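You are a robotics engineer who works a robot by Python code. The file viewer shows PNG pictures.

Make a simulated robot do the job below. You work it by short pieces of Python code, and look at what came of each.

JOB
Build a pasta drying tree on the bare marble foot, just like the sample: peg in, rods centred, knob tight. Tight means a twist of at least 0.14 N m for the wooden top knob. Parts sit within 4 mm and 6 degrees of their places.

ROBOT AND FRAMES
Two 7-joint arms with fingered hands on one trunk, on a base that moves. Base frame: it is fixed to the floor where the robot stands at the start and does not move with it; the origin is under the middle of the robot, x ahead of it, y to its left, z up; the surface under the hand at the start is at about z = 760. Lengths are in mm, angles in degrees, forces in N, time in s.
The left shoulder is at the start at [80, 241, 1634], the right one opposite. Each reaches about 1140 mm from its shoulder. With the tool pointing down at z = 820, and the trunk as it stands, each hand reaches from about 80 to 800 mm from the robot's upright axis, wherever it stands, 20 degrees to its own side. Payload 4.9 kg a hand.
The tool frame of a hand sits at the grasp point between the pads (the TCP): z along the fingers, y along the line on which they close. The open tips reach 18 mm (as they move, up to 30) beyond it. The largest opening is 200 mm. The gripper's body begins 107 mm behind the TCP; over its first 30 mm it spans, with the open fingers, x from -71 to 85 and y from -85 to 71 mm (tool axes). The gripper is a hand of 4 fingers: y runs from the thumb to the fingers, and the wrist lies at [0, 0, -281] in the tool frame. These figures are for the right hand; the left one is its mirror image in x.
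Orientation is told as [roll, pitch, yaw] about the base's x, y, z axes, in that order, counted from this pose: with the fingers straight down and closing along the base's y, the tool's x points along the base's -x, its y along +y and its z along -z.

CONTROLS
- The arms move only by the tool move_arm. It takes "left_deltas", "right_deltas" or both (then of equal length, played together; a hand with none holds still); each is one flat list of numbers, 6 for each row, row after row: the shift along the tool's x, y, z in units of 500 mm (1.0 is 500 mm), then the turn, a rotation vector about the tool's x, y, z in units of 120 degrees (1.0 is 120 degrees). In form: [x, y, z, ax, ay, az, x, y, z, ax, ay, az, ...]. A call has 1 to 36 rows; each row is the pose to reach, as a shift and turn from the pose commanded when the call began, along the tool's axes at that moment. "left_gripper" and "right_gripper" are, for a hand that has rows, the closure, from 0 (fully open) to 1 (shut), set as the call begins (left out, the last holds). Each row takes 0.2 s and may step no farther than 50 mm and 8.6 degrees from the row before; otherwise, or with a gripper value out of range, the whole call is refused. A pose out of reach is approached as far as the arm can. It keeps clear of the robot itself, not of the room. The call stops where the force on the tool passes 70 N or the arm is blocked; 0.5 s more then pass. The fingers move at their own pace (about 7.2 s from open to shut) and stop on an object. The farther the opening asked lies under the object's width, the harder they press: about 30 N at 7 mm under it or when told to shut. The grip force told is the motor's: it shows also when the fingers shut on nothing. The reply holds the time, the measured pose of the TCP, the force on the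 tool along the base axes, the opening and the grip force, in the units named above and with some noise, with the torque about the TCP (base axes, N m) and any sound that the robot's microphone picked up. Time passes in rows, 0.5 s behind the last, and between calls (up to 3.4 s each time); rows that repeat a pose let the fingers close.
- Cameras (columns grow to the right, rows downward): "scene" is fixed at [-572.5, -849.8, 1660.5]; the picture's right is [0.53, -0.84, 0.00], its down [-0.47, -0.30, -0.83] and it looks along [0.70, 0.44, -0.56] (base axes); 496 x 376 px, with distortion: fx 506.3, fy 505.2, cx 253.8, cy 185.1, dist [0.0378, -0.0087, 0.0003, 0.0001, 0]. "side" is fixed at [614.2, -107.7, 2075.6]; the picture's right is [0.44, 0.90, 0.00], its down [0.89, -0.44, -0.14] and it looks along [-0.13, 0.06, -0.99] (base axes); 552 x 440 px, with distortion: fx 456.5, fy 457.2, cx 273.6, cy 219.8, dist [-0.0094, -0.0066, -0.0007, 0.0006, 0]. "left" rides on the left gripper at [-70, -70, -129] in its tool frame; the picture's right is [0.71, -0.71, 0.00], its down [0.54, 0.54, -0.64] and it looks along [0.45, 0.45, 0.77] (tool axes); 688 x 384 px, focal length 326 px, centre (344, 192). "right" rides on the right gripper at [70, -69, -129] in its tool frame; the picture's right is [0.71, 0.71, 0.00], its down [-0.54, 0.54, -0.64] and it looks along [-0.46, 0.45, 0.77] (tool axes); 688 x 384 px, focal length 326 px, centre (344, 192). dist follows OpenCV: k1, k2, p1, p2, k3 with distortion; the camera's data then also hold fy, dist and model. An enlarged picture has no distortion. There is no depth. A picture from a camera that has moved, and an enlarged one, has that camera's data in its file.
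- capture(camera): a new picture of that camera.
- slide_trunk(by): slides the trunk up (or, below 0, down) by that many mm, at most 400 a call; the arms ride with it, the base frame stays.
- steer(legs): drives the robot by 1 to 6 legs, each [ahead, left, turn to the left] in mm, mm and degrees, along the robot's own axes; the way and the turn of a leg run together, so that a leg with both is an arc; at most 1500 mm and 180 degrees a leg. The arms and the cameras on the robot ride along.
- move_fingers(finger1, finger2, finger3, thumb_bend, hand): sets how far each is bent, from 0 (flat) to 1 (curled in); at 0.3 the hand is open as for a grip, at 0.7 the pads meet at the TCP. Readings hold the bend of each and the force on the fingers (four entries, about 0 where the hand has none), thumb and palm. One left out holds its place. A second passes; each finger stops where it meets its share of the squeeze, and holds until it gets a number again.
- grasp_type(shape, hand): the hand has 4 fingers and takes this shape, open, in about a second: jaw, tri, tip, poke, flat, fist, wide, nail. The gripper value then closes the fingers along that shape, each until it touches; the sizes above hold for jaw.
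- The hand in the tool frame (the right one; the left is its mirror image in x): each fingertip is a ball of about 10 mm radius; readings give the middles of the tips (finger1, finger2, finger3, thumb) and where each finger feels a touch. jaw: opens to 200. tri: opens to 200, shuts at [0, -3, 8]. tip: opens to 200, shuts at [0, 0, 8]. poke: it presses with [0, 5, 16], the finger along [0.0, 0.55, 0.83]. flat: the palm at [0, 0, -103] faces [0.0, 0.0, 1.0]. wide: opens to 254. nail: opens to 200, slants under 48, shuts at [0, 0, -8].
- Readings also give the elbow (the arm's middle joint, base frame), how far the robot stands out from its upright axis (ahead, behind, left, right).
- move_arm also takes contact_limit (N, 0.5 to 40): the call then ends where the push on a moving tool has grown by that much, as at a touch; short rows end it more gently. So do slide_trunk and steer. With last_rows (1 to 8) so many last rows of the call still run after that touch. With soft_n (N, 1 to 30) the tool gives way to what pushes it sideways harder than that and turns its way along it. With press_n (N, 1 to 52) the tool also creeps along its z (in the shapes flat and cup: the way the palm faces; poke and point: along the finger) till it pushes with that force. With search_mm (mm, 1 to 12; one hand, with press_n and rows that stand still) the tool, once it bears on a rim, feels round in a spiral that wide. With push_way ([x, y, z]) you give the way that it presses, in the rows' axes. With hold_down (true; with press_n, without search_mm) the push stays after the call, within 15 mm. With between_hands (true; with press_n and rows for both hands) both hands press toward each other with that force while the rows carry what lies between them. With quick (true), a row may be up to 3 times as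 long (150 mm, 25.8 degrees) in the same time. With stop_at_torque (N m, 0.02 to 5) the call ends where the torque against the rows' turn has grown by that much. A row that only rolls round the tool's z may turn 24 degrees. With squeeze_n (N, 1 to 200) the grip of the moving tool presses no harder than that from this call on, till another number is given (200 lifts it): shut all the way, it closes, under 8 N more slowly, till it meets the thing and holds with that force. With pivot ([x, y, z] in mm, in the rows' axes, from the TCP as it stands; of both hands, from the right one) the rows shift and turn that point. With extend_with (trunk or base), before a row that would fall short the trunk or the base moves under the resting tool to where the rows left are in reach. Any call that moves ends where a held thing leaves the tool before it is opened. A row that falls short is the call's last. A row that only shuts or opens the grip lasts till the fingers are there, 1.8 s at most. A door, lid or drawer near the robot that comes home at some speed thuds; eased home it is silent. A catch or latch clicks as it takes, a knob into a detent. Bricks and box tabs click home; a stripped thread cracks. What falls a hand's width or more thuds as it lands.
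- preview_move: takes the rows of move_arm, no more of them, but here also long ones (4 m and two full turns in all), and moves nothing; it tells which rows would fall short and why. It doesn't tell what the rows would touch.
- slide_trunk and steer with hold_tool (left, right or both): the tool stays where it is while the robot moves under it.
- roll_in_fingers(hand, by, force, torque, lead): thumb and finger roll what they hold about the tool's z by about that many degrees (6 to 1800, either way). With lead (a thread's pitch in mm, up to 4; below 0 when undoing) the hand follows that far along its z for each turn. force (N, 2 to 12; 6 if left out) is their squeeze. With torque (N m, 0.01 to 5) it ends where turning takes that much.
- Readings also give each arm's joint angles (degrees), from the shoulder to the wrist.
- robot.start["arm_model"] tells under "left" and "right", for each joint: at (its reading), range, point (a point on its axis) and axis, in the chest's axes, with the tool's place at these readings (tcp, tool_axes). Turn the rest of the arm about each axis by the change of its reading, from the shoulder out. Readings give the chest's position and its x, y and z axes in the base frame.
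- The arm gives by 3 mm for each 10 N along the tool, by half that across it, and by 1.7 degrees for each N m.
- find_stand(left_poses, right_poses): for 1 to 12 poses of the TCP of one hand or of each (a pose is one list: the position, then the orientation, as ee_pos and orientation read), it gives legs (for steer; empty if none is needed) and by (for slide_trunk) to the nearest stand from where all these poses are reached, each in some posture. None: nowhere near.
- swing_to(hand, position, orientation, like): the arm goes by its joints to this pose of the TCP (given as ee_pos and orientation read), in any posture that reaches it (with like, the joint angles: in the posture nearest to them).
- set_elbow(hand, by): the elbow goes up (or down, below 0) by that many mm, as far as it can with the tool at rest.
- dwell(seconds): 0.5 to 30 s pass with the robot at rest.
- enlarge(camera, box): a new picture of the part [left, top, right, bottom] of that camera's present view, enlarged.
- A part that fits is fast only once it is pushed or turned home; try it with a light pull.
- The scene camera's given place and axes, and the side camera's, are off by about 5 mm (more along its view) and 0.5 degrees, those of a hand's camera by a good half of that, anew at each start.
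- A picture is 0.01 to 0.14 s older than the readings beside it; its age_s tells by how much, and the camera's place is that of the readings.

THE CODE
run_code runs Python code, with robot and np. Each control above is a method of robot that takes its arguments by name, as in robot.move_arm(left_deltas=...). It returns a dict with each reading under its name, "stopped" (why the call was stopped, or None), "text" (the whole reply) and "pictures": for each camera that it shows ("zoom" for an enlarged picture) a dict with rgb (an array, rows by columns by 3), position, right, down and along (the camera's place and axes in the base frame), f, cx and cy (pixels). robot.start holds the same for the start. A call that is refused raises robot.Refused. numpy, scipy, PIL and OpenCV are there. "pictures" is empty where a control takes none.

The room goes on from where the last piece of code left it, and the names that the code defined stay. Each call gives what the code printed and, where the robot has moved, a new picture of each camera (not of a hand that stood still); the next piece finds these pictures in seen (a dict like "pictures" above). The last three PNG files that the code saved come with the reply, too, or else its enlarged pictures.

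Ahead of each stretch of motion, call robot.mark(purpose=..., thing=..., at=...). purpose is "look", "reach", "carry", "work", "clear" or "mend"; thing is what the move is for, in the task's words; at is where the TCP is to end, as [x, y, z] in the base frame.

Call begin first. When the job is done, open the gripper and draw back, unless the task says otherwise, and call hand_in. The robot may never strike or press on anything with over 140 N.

Request:
begin()

```text
The code runs in /workdir/runs/start0.
time_s: 0.0
left_ee_pos: [585.9, 33.1, 1057.4]
left_orientation: [0.1, 0.0, 0.0]
left_ft_force: [-0.7, -0.3, -0.1]
left_ft_torque: [-0.03, -0.01, -0.02]
left_grip_width: 199.9
left_gripper_force: 0.1
left_shape: jaw
left_bend: [0.3, 0.3, 0.3, 0.3]
left_finger forces: [0.0, 0.0, 0.0, 0.0, 0.0, 0.1]
left_fingertips: [[-110.3, -0.7, 8.8], [0.3, 110.1, 7.9], [109.9, 0.1, 7.4], [0.0, -110.1, 7.7]]
left_joint angles: [-19.3, 14.1, -3.5, 100.0, 0.9, -113.9, 113.2]
left_elbow: [220.3, 186.6, 1209.8]
right_ee_pos: [585.3, -564.3, 1033.8]
right_orientation: [0.1, 0.1, -0.1]
right_ft_force: [-0.6, 0.1, -0.3]
right_ft_torque: [-0.03, 0.01, 0.04]
right_grip_width: 199.8
right_gripper_force: 0.1
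right_shape: jaw
right_bend: [0.3, 0.3, 0.3, 0.3]
right_finger forces: [0.0, 0.1, 0.1, 0.1, 0.1, 0.0]
right_fingertips: [[108.2, -0.1, 8.8], [0.2, 108.8, 8.2], [-109.0, 0.1, 7.7], [-0.5, -109.9, 7.9]]
right_joint angles: [42.4, 20.2, -12.7, 88.5, 4.6, -108.1, -119.0]
right_elbow: [230.5, -365.4, 1229.1]
trunk travel left (down, up): [-652.0, 188.0]
robot x, y, heading: [2.1, 2.0, 0.3]
stands out: [707.0, 300.0, 338.0, 686.0]
chest position: [5.0, -1.9, 1633.8]
chest axes: [[1.0, 0.0, -0.0036], [0.0, 1.0, 0.0017], [0.0036, -0.0017, 1.0]]
at 0 s; pictures: scene, right, left, side
```

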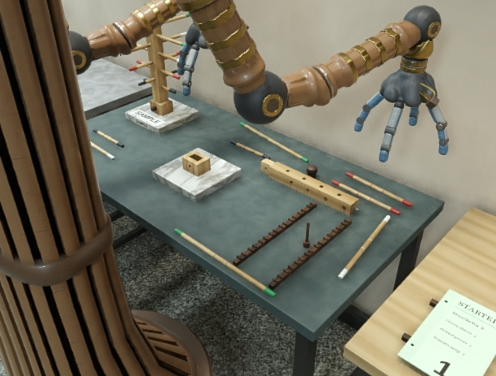

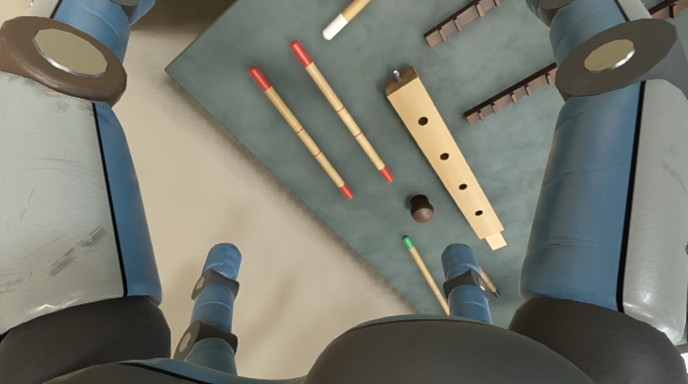

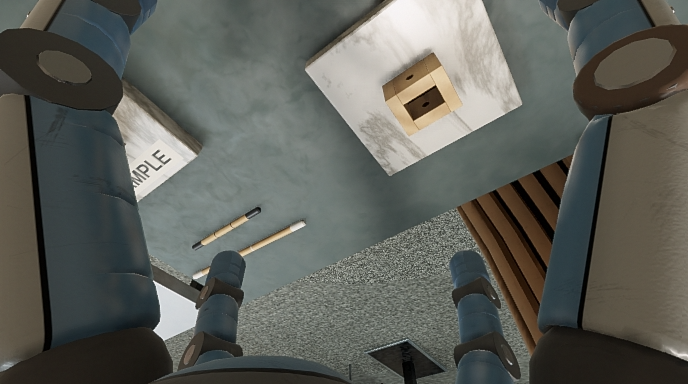

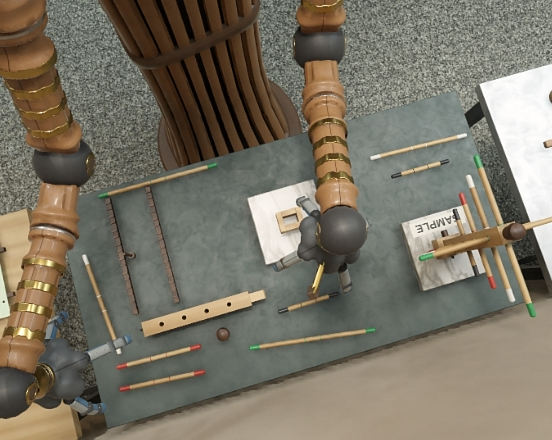

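```python
import numpy as np, cv2, json
from PIL import Image
print(robot.start.keys())
print(robot.start['arm_model'])
for k,v in robot.start['pictures'].items():
    print(k,{a:b for a,b in v.items() if a!='rgb'})
r=robot.enlarge(camera='scene',box=[100,0,230,140]); print(r['text'])
r=robot.enlarge(camera='side',box=[390,140,552,330]); print(r['text'])
r=robot.enlarge(camera='scene',box=[380,270,496,376]); print(r['text'])
```

```text
dict_keys(['stopped', 'text', 'time_s', 'left_ee_pos', 'left_orientation', 'left_ft_force', 'left_ft_torque', 'left_grip_width', 'left_gripper_force', 'left_shape', 'left_bend', 'left_finger forces', 'left_fingertips', 'left_joint angles', 'left_elbow', 'right_ee_pos', 'right_orientation', 'right_ft_force', 'right_ft_torque', 'right_grip_width', 'right_gripper_force', 'right_shape', 'right_bend', 'right_finger forces', 'right_fingertips', 'right_joint angles', 'right_elbow', 'trunk travel left (down, up)', 'robot x, y, heading', 'stands out', 'chest position', 'chest axes', 'pictures', 'arm_model'])
{'left': {'at': [-19.34, 14.1, -3.54, 99.96, 0.92, -113.88, 113.15], 'range': [[-107.0, 107.0], [-66.0, 124.0], [-147.0, 147.0], [2.0, 147.0], [-164.0, 164.0], [-115.0, 115.0], [-172.0, 172.0]], 'point': [[73.7, 243.8, 110.3], [74.1, 243.6, 0.0], [105.4, 232.6, -130.0], [215.4, 191.2, -423.0], [342.1, 137.7, -406.5], [577.3, 37.1, -291.2], [577.8, 36.9, -361.2]], 'axis': [[-0.0036, 0.0017, 1.0], [-0.3312, -0.9436, 0.0004], [-0.2334, 0.0823, 0.9689], [-0.387, -0.9219, -0.0149], [-0.8382, 0.3585, -0.4109], [-0.3932, -0.9195, -0.0003], [-0.0062, 0.0024, 1.0]], 'slides': [False, False, False, False, False, False, False], 'tcp': [579.1, 36.4, -571.9], 'tool_axes': [[-1.0, 0.0, -0.0062], [0.0, 1.0, -0.0024], [0.0062, -0.0024, -1.0]]}, 'right': {'at':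 [42.39, 20.16, -12.67, 88.55, 4.6, -108.06, -119.03], 'range': [[-107.0, 107.0], [-66.0, 124.0], [-147.0, 147.0], [2.0, 147.0], [-164.0, 164.0], [-115.0, 115.0], [-172.0, 172.0]], 'point': [[73.7, -238.0, 111.1], [74.1, -238.2, 0.8], [108.7, -269.6, -125.0], [223.5, -361.7, -404.3], [342.9, -431.7, -401.7], [575.7, -561.1, -313.0], [576.1, -561.2, -383.0]], 'axis': [[0.0036, -0.0017, -1.0], [-0.6742, -0.7385, -0.0012], [0.2579, -0.2339, -0.9374], [-0.506, -0.8592, 0.0752], [0.8293, -0.4607, 0.3161], [-0.4854, -0.8743, -0.0009], [0.0061, -0.0023, -1.0]], 'slides': [False, False, False, False, False, False, False], 'tcp': [577.4, -561.7, -593.7], 'tool_axes': [[-1.0, 0.0001, -0.0061], [0.0001, 1.0, -0.0023], [0.0061, -0.0023, -1.0]]}}
scene {'position': array([-572.5, -849.8, 1660.5]), 'right': array([ 0.5347, -0.845 ,  0.    ]), 'down': array([-0.4745, -0.3002, -0.8275]), 'along': array([ 0.6993,  0.4425, -0.5615]), 'f': 506.3, 'cx': 253.8, 'cy': 185.1, 'fy': 505.2, 'dist': array([ 0.0378, -0.0087,  0.0003,  0.0001,  0.    ]), 'model': 'radial', 'age_s': 0.043}
right {'position': array([ 513.7, -635. , 1162.4]), 'right': array([-7.069e-01,  7.074e-01,  4.000e-04]), 'down': array([0.5419, 0.5411, 0.6432]), 'along': array([ 0.4547,  0.4549, -0.7658]), 'f': 326.5, 'cx': 344.0, 'cy': 192.0, 'age_s': 0.05}
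left {'position': array([ 658. ,  -35.7, 1187.2]), 'right': array([-7.061e-01, -7.081e-01,  3.000e-04]), 'down': array([-0.5401,  0.5387,  0.6465]), 'along': array([-0.458 ,  0.4562, -0.7629]), 'f': 326.5, 'cx': 344.0, 'cy': 192.0, 'age_s': 0.027}
side {'position': array([ 614.2, -107.7, 2075.6]), 'right': array([0.4405, 0.8977, 0.    ]), 'down': array([ 0.8887, -0.436 , -0.1419]), 'along': array([-0.1274,  0.0625, -0.9899]), 'f': 456.5, 'cx': 273.6, 'cy': 219.8, 'fy': 457.2, 'dist': array([-0.0094, -0.0066, -0.0007,  0.0006,  0.    ]), 'model': 'radial', 'age_s': 0.054}
2.69 times; it has an f, cx and cy of its own
2.32 times; it has an f, cx and cy of its own
3.55 times; it has an f, cx and cy of its own
at 0 s; pictures: 002_zoom.png, 003_zoom.png, 004_zoom.png
```

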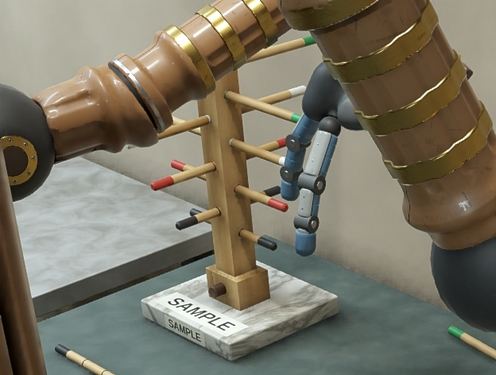

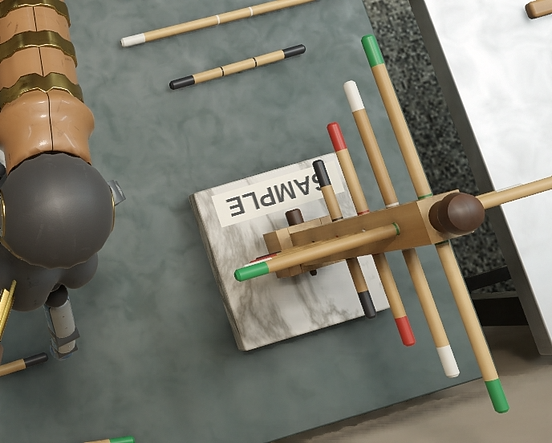

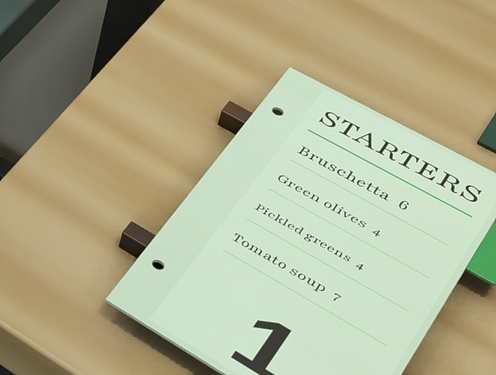

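```python
import os
Z={}
def zoom(cam,box,name=None):
    r=robot.enlarge(camera=cam,box=box)
    p=r['pictures']['zoom']
    if name: Z[name]=p
    return p
zoom('side',[70,150,270,310],'s1')
zoom('side',[90,260,290,420],'s2')
zoom('scene',[220,150,420,300],'c1')
print({a:b for a,b in Z['s1'].items() if a!='rgb'})
```

```text
{'position': array([ 614.2, -107.7, 2075.6]), 'right': array([0.4405, 0.8977, 0.    ]), 'down': array([ 0.8887, -0.436 , -0.1419]), 'along': array([-0.1274,  0.0625, -0.9899]), 'f': 1255.2, 'cx': 561.9, 'cy': 193.0, 'age_s': 0.054}
at 0 s; pictures: 005_zoom.png, 006_zoom.png, 007_zoom.png
```

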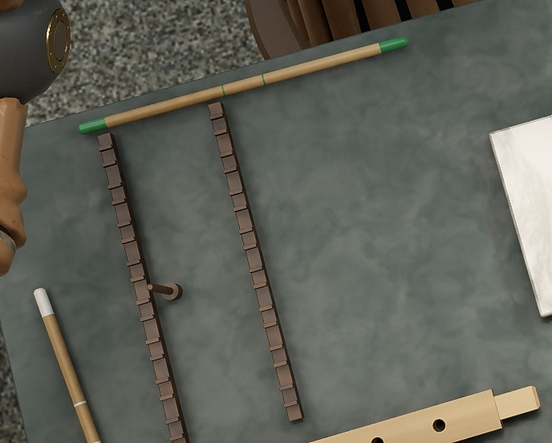

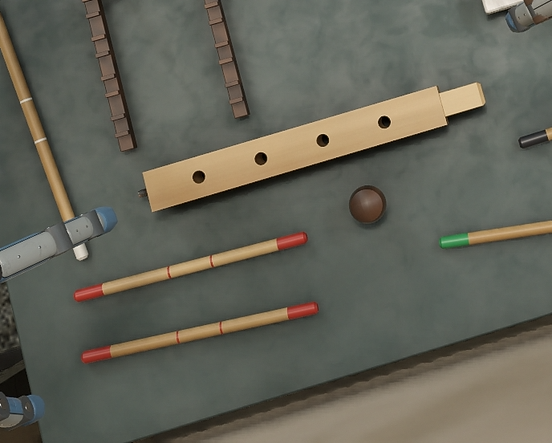

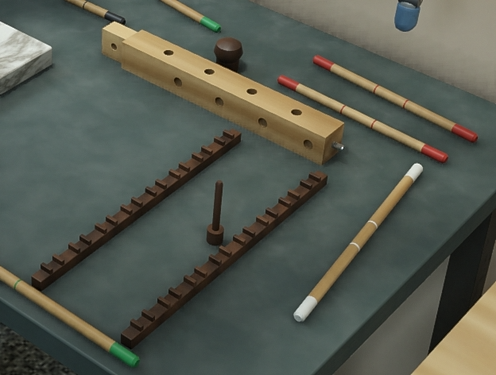

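```python
def up(img,s):
    return cv2.resize(img,None,fx=s,fy=s,interpolation=cv2.INTER_CUBIC)
def save(name,img,s=1):
    Image.fromarray(up(img,s) if s!=1 else img).save(name)
p=zoom('scene',[150,135,245,205],'c_foot'); save('a.png',p['rgb'],2)
p=zoom('side',[240,175,335,270],'s_foot'); save('b.png',p['rgb'],2)
p=zoom('left',[360,30,490,150],'l_foot'); save('c.png',p['rgb'],2)
```

```text
at 0 s; pictures: a.png, b.png, c.png
```

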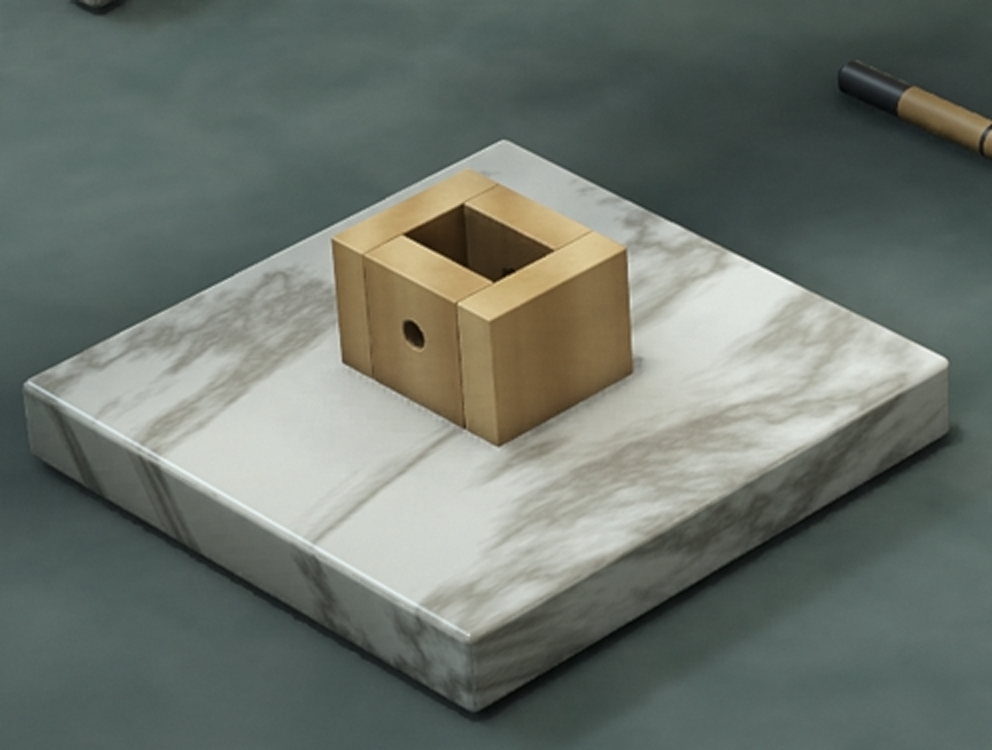

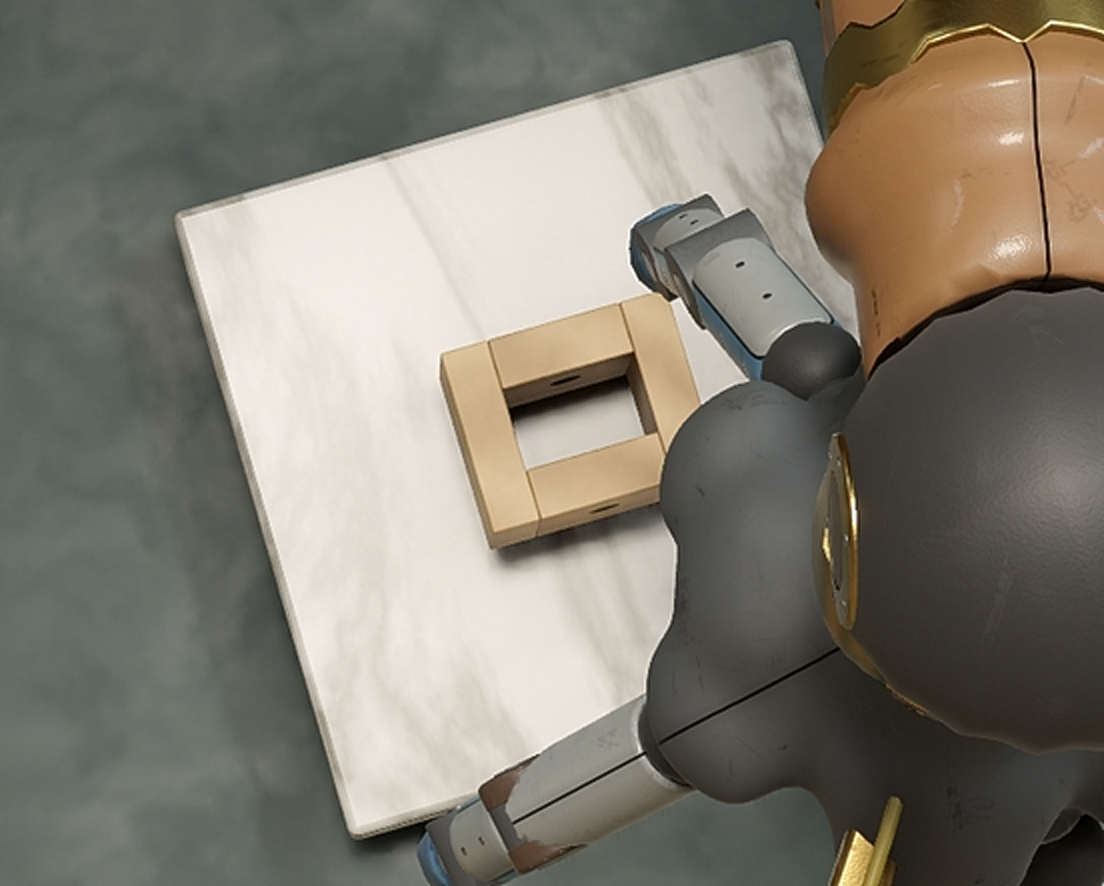

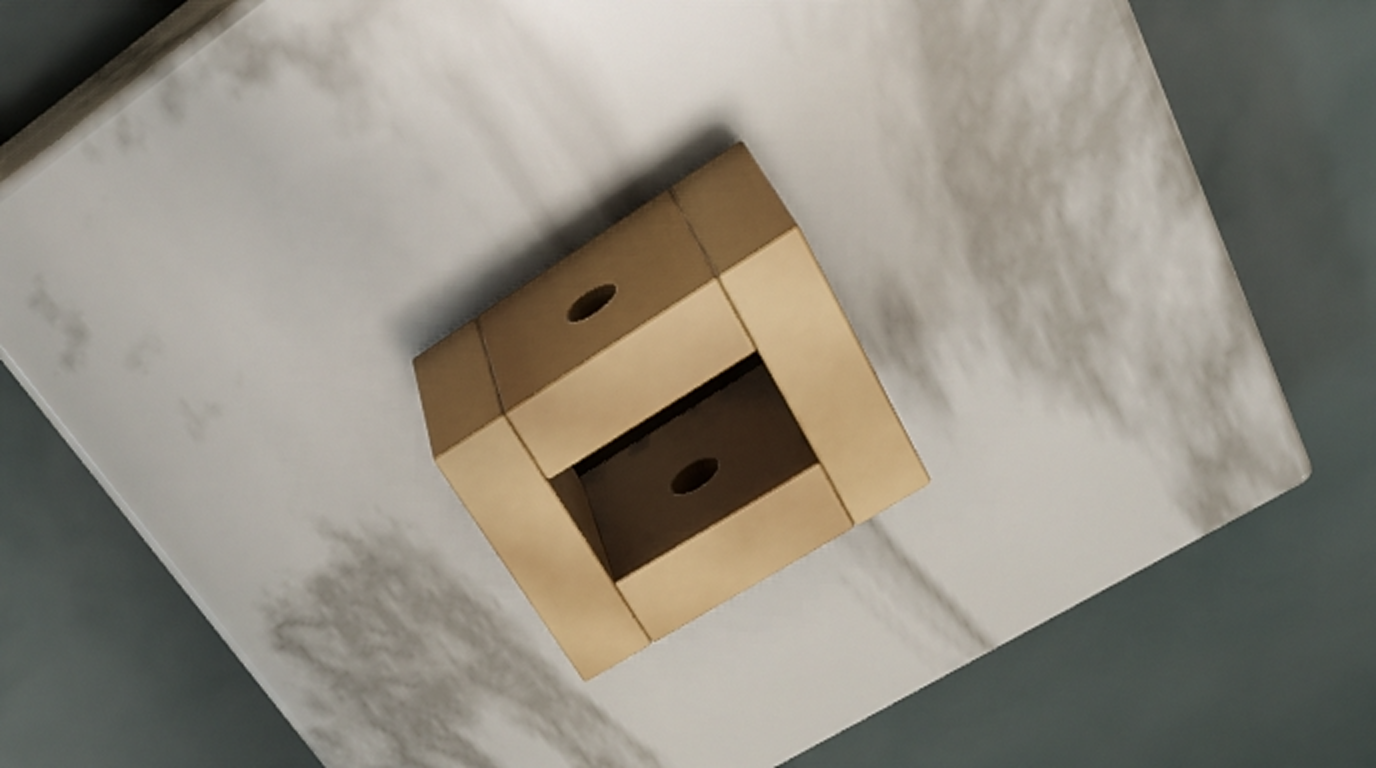

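```python
p=zoom('scene',[250,145,370,225],'c_post'); save('a.png',p['rgb'],2)
p=zoom('side',[130,260,280,370],'s_post'); save('b.png',p['rgb'],2)
p=zoom('right',[300,50,600,260],'r_post'); save('c.png',p['rgb'],2)
```

```text
at 0 s; pictures: a.png, b.png, c.png
```

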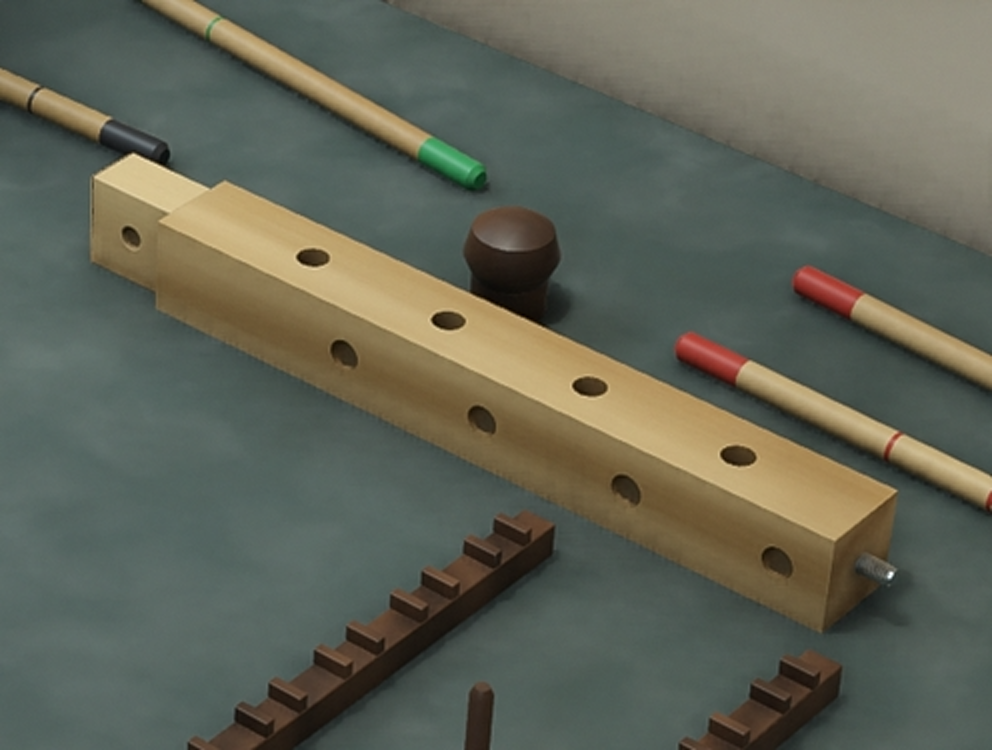

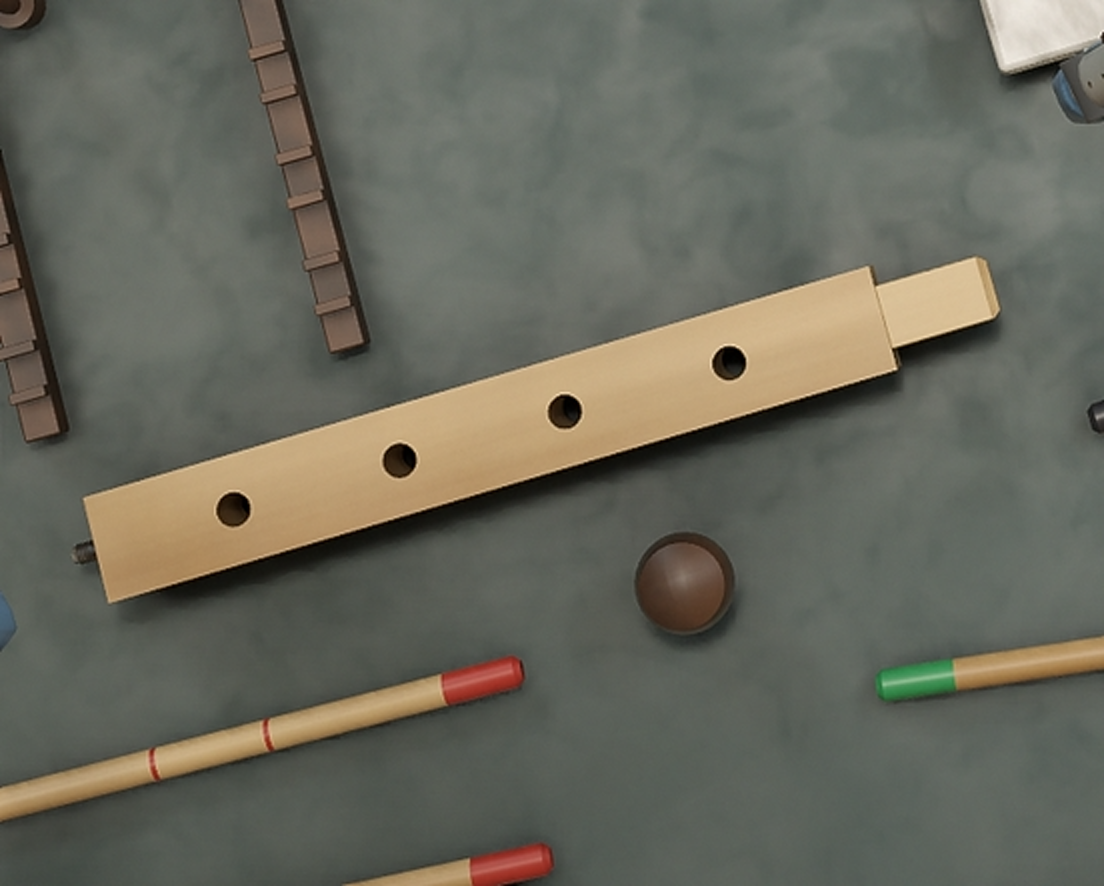

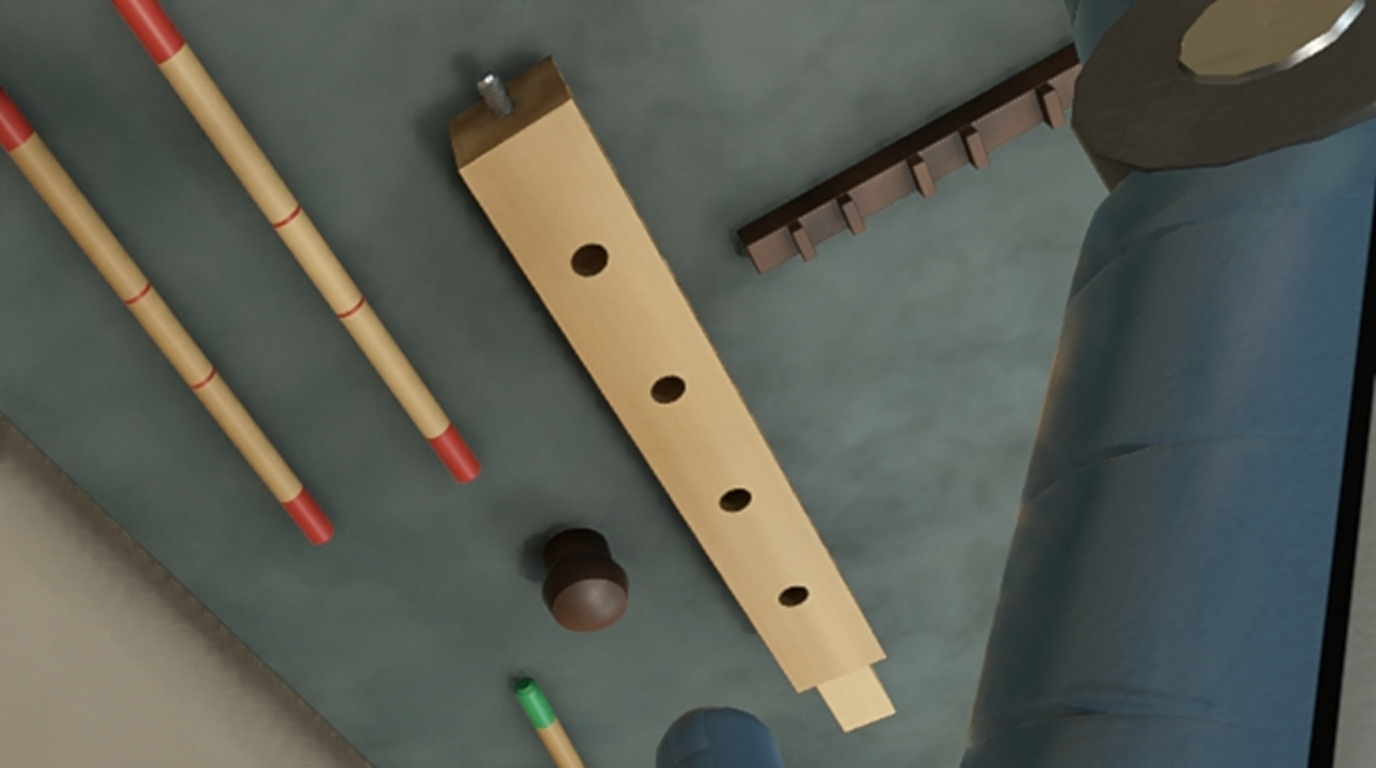

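```python
p=zoom('scene',[115,60,215,140],'c_samp1'); save('a.png',p['rgb'],2)
p=zoom('scene',[115,0,215,80],'c_samp2'); save('b.png',p['rgb'],2)
p=zoom('side',[410,190,540,290],'s_samp'); save('c.png',p['rgb'],2)
```

```text
at 0 s; pictures: a.png, b.png, c.png
```

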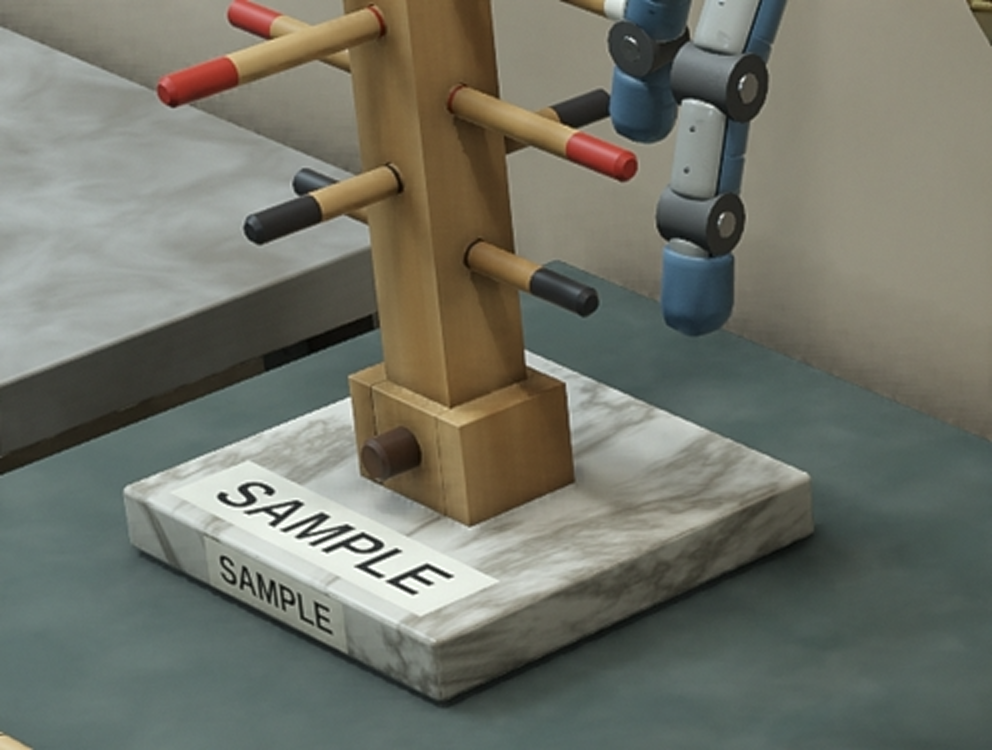

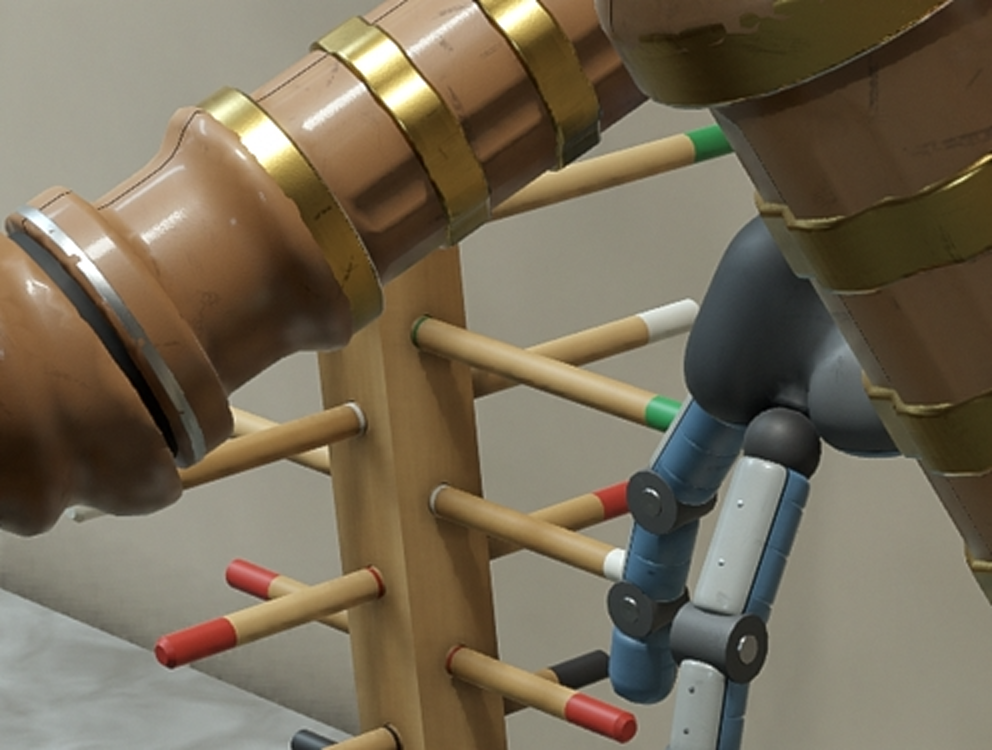

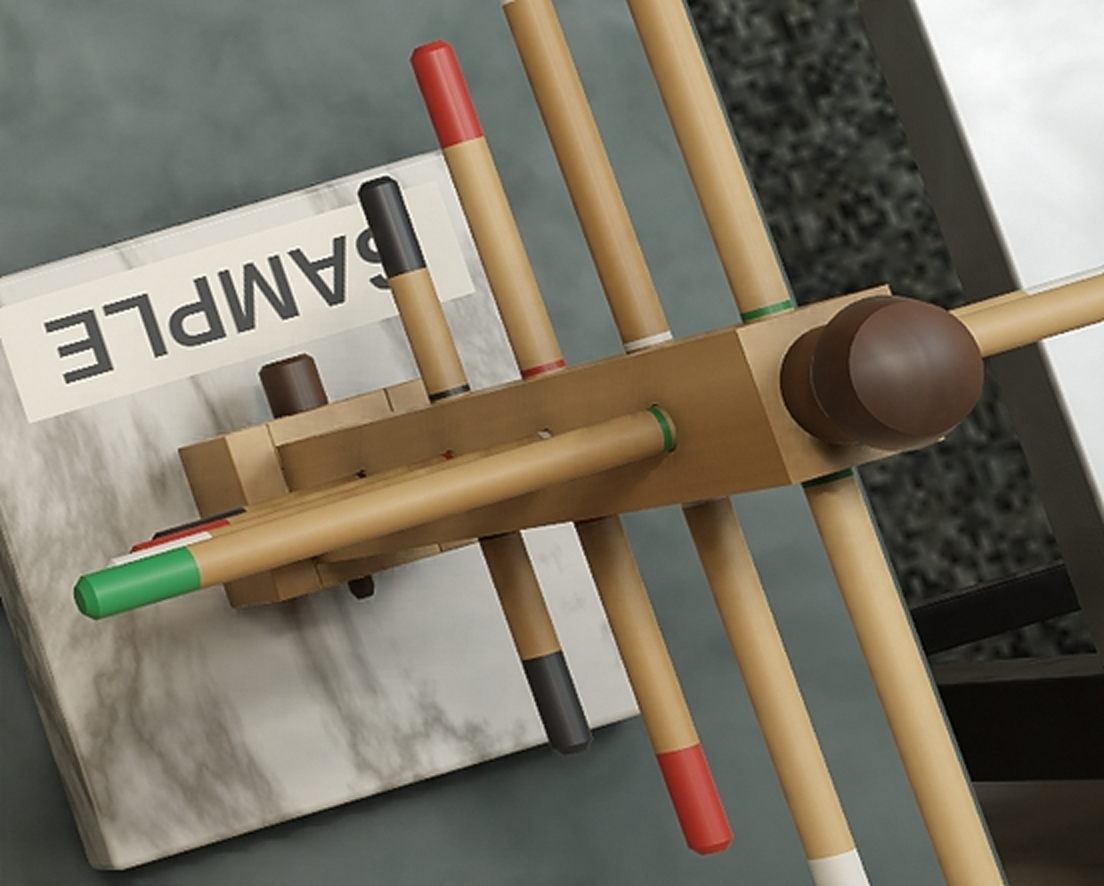

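```python
from scipy.spatial.transform import Rotation as Rot
from scipy.optimize import least_squares
np.set_printoptions(precision=2,suppress=True,linewidth=160)
def camR(p):
    R=np.stack([p['right'],p['down'],p['along']],1).astype(float)
    U,_,Vt=np.linalg.svd(R); return U@Vt
def ray0(p,u,v):
    d=camR(p)@np.array([(u-p['cx'])/p['f'],(v-p['cy'])/p.get('fy',p['f']),1]); return np.array(p['position'],float),d/np.linalg.norm(d)
def tri(rays):
    A=np.zeros((3,3));b=np.zeros(3)
    for o,d in rays:
        M=np.eye(3)-np.outer(d,d);A+=M;b+=M@o
    X=np.linalg.solve(A,b)
    return X,[np.linalg.norm(np.cross(X-o,d)) for o,d in rays]
def onz(r,z):
    o,d=r; return o+d*(z-o[2])/d[2]
obs={ # in 2x picture coordinates
'sock_nr':{'c_foot':(491,320),'s_foot':(441,354),'l_foot':(930,481)},
'sock_fr':{'c_foot':(627,248),'s_foot':(493,533),'l_foot':(797,226)},
'sock_nl':{'c_foot':(332,237),'l_foot':(585,681)},
'sock_fl':{'c_foot':(467,168),'l_foot':(436,458)},
'in_nr':{'c_foot':(494,282),'s_foot':(503,390),'l_foot':(818,463)},
'in_nl':{'c_foot':(402,235),'s_foot':(633,352),'l_foot':(615,581)},
'in_fr':{'c_foot':(556,250),'s_foot':(526,471),'l_foot':(755,350)},
'in_fl':{'c_foot':(464,203),'s_foot':(657,433),'l_foot':(549,478)},
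'm_nr':{'c_foot':(471,641),'s_foot':(176,216),'l_foot':(1311,476)},
'm_fr':{'c_foot':(947,362),'s_foot':(353,835)},
'm_nl':{'c_foot':(24,385),'s_foot':(790,42)},
'p_tn':{'c_post':(835,541),'s_post':(83,497),'r_post':(571,98)},
'p_tf':{'c_post':(897,491),'s_post':(108,603),'r_post':(460,171)},
'p_sn':{'c_post':(159,220),'s_post':(869,266),'r_post':(886,657)},
'p_sf':{'c_post':(223,180),'s_post':(896,370),'r_post':(798,692)},
'h1':{'c_post':(313,257.5),'s_post':(729.5,362.5),'r_post':(793.5,596)},
'h2':{'c_post':(448.5,321),'s_post':(565,411),'r_post':(735.5,500)},
'h3':{'c_post':(590,386.5),'s_post':(400,460),'r_post':(668,389)},
'h4':{'c_post':(738,455.5),'s_post':(233.5,509),'r_post':(590,259.5)},
'p_tnb':{'c_post':(823,633),'r_post':(551,56)},
}
P0={}
for k,o in obs.items():
    X,e=tri([ray0(Z[c],u/2,v/2) for c,(u,v) in o.items()]); P0[k]=X
    print(k,X,np.array(e))
for k in Z: print(k,Z[k]['rgb'].shape,Z[k]['f'],Z[k]['cx'],Z[k]['cy'],Z[k]['position'])
p=zoom('scene',[345,60,465,170],'c_hand'); save('a.png',p['rgb'],2)
p=zoom('scene',[265,200,350,265],'c_peg'); save('b.png',p['rgb'],2)
p=zoom('side',[85,210,177,290],'s_peg'); save('c.png',p['rgb'],2)
```

```text
sock_nr [442.85 -12.66 845.61] [8.18 4.4  6.07]
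sock_fr [496.99 -21.82 846.04] [8.08 4.95 5.92]
sock_nl [455.16  58.29 844.93] [6.74 6.74]
sock_fl [509.4   49.29 845.22] [6.88 6.88]
in_nr [460.07  -0.8  845.9 ] [8.34 4.62 5.8 ]
in_nl [466.59  38.41 845.72] [8.62 4.68 5.9 ]
in_fr [484.64  -5.04 845.94] [8.31 4.98 5.82]
in_fl [491.16  34.13 846.17] [8.57 4.86 5.82]
m_nr [362.28 -63.77 799.38] [7.88 3.55 6.02]
m_fr [551.16 -96.51 805.2 ] [5.54 5.54]
m_nl [392.27 129.47 804.47] [6.2 6.2]
p_tn [ 547.6  -474.61  808.82] [9.3  2.41 9.13]
p_tf [ 586.11 -481.28  809.62] [9.27 2.02 8.71]
p_sn [ 600.03 -174.84  805.72] [11.16  4.06  9.57]
p_sf [ 638.79 -181.8   805.91] [11.92  4.41  9.82]
h1 [ 609.16 -237.21  805.88] [10.95  3.89  9.52]
h2 [ 598.14 -300.22  806.33] [10.53  3.47  9.39]
h3 [ 587.22 -363.16  807.07] [10.27  3.01  9.43]
h4 [ 576.01 -426.07  808.26] [9.86 2.54 9.27]
p_tnb [ 551.22 -472.25  765.6 ] [8.42 8.42]
s1 (443, 552, 3) 1255.2 561.9 193.0 [ 614.2 -107.7 2075.6]
s2 (443, 552, 3) 1253.2 506.9 -109.8 [ 614.2 -107.7 2075.6]
c1 (375, 496, 3) 1260.1 84.0 88.2 [-572.5 -849.8 1660.5]
c_foot (375, 496, 3) 2647.6 541.8 266.5 [-572.5 -849.8 1660.5]
s_foot (443, 552, 3) 2129.8 211.1 208.7 [ 614.2 -107.7 2075.6]
l_foot (384, 688, 3) 1044.8 84.8 518.4 [ 658.   -35.7 1187.2]
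c_post (375, 496, 3) 2096.6 15.7 188.0 [-572.5 -849.8 1660.5]
s_post (443, 552, 3) 1674.3 528.5 -128.3 [ 614.2 -107.7 2075.6]
r_post (384, 688, 3) 597.0 150.2 259.7 [ 513.7 -635.  1162.4]
c_samp1 (375, 496, 3) 2374.8 663.3 586.4 [-572.5 -849.8 1660.5]
c_samp2 (375, 496, 3) 2382.0 663.9 868.7 [-572.5 -849.8 1660.5]
s_samp (443, 552, 3) 1924.9 -575.3 135.4 [ 614.2 -107.7 2075.6]
at 0 s; pictures: a.png, b.png, c.png
```

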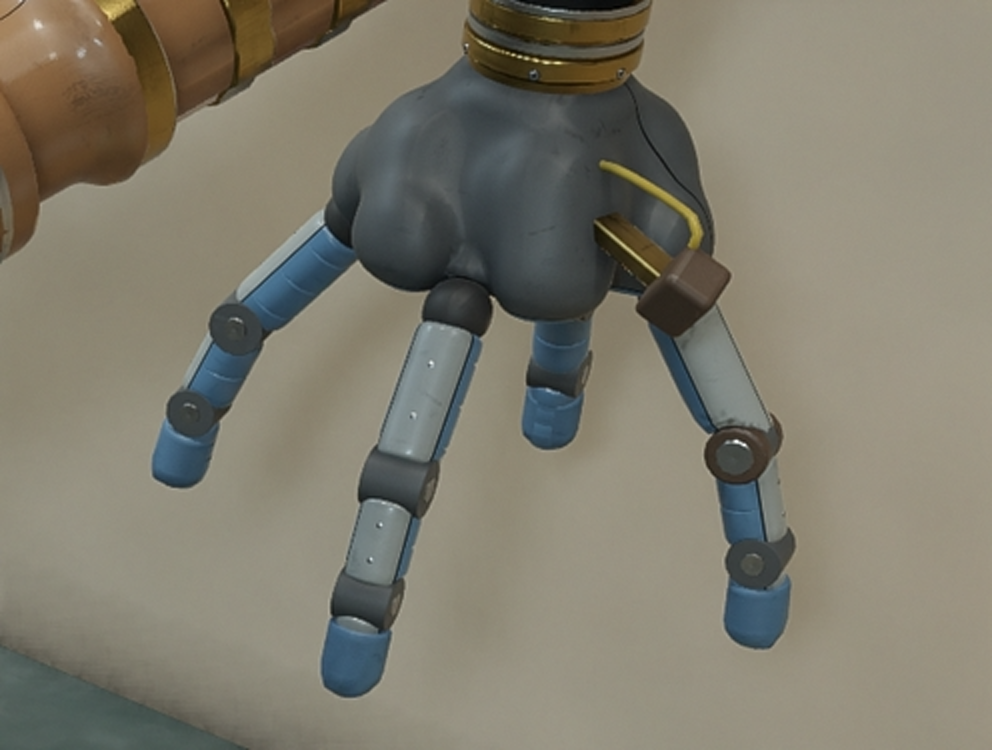

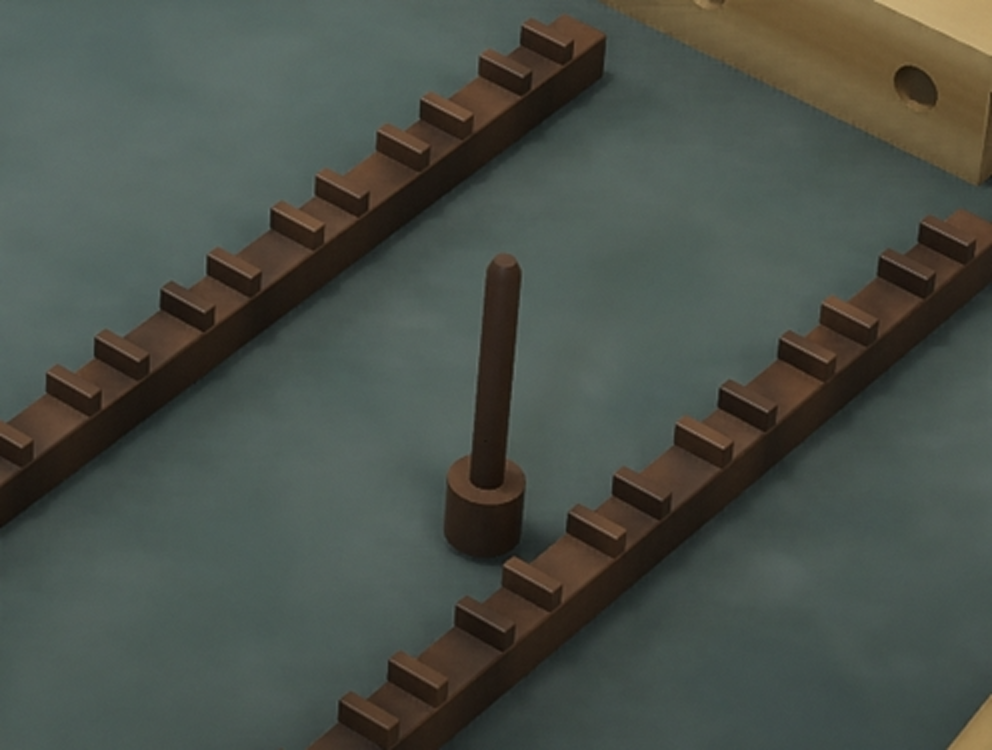

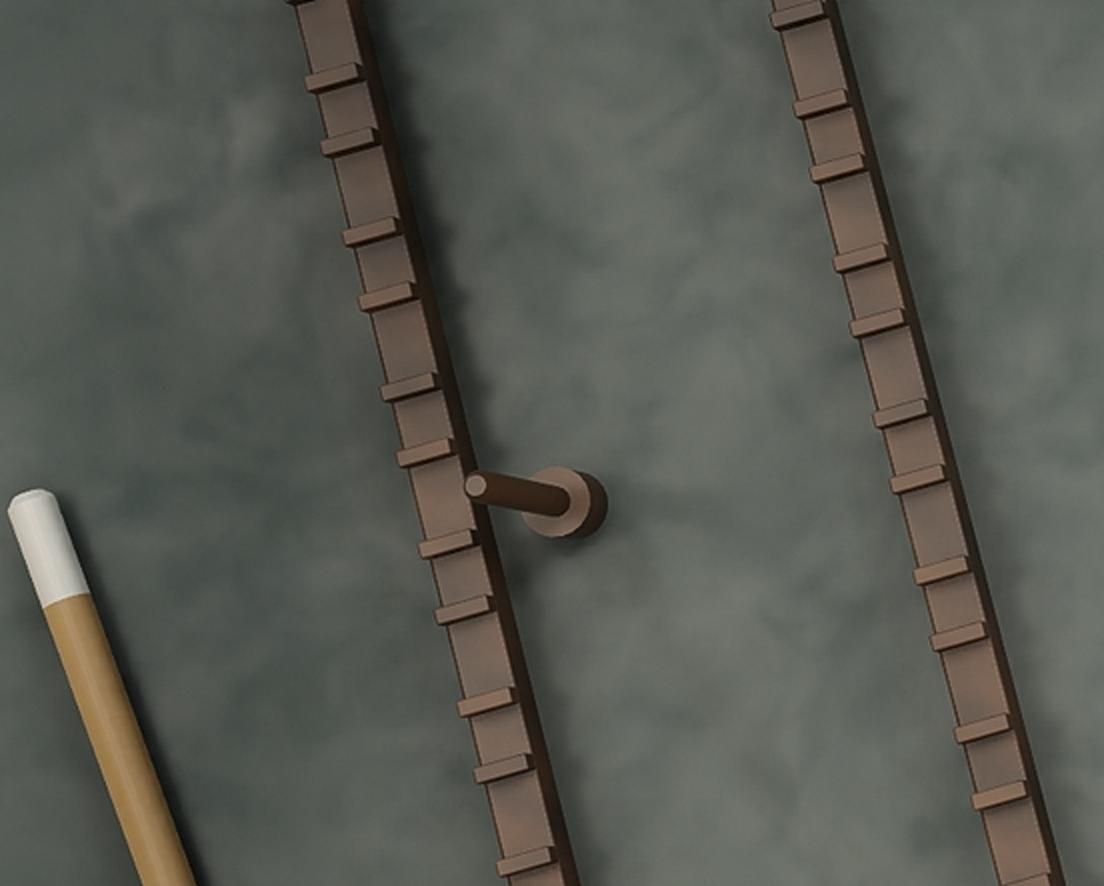

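```python
for i in range(4):
    r=robot.capture(camera='right'); p=r['pictures']['right']
    print([k for k in r.keys()] if i==0 else '',p['position'],np.round(p['along'],4).tolist(), r.get('right_ee_pos'), r.get('right_orientation'))
print(r['text'])
p=zoom('right',[150,200,540,384],'r_tips'); save('a.png',p['rgb'],2)
p=zoom('side',[40,300,170,430],'s_hand'); save('b.png',p['rgb'],2)
p=zoom('side',[255,180,385,310],'s_handl'); save('c.png',p['rgb'],2)
import time
```

```text
['stopped', 'text', 'taken', 'pictures'] [ 513.7 -635.  1162.4] [0.4547, 0.4549, -0.7658] None None
 [ 513.7 -635.  1162.4] [0.4547, 0.4549, -0.7658] None None
 [ 513.7 -635.  1162.4] [0.4547, 0.4549, -0.7658] None None
 [ 513.7 -635.  1162.4] [0.4547, 0.4549, -0.7658] None None
taken
at 0 s; pictures: a.png, b.png, c.png
```

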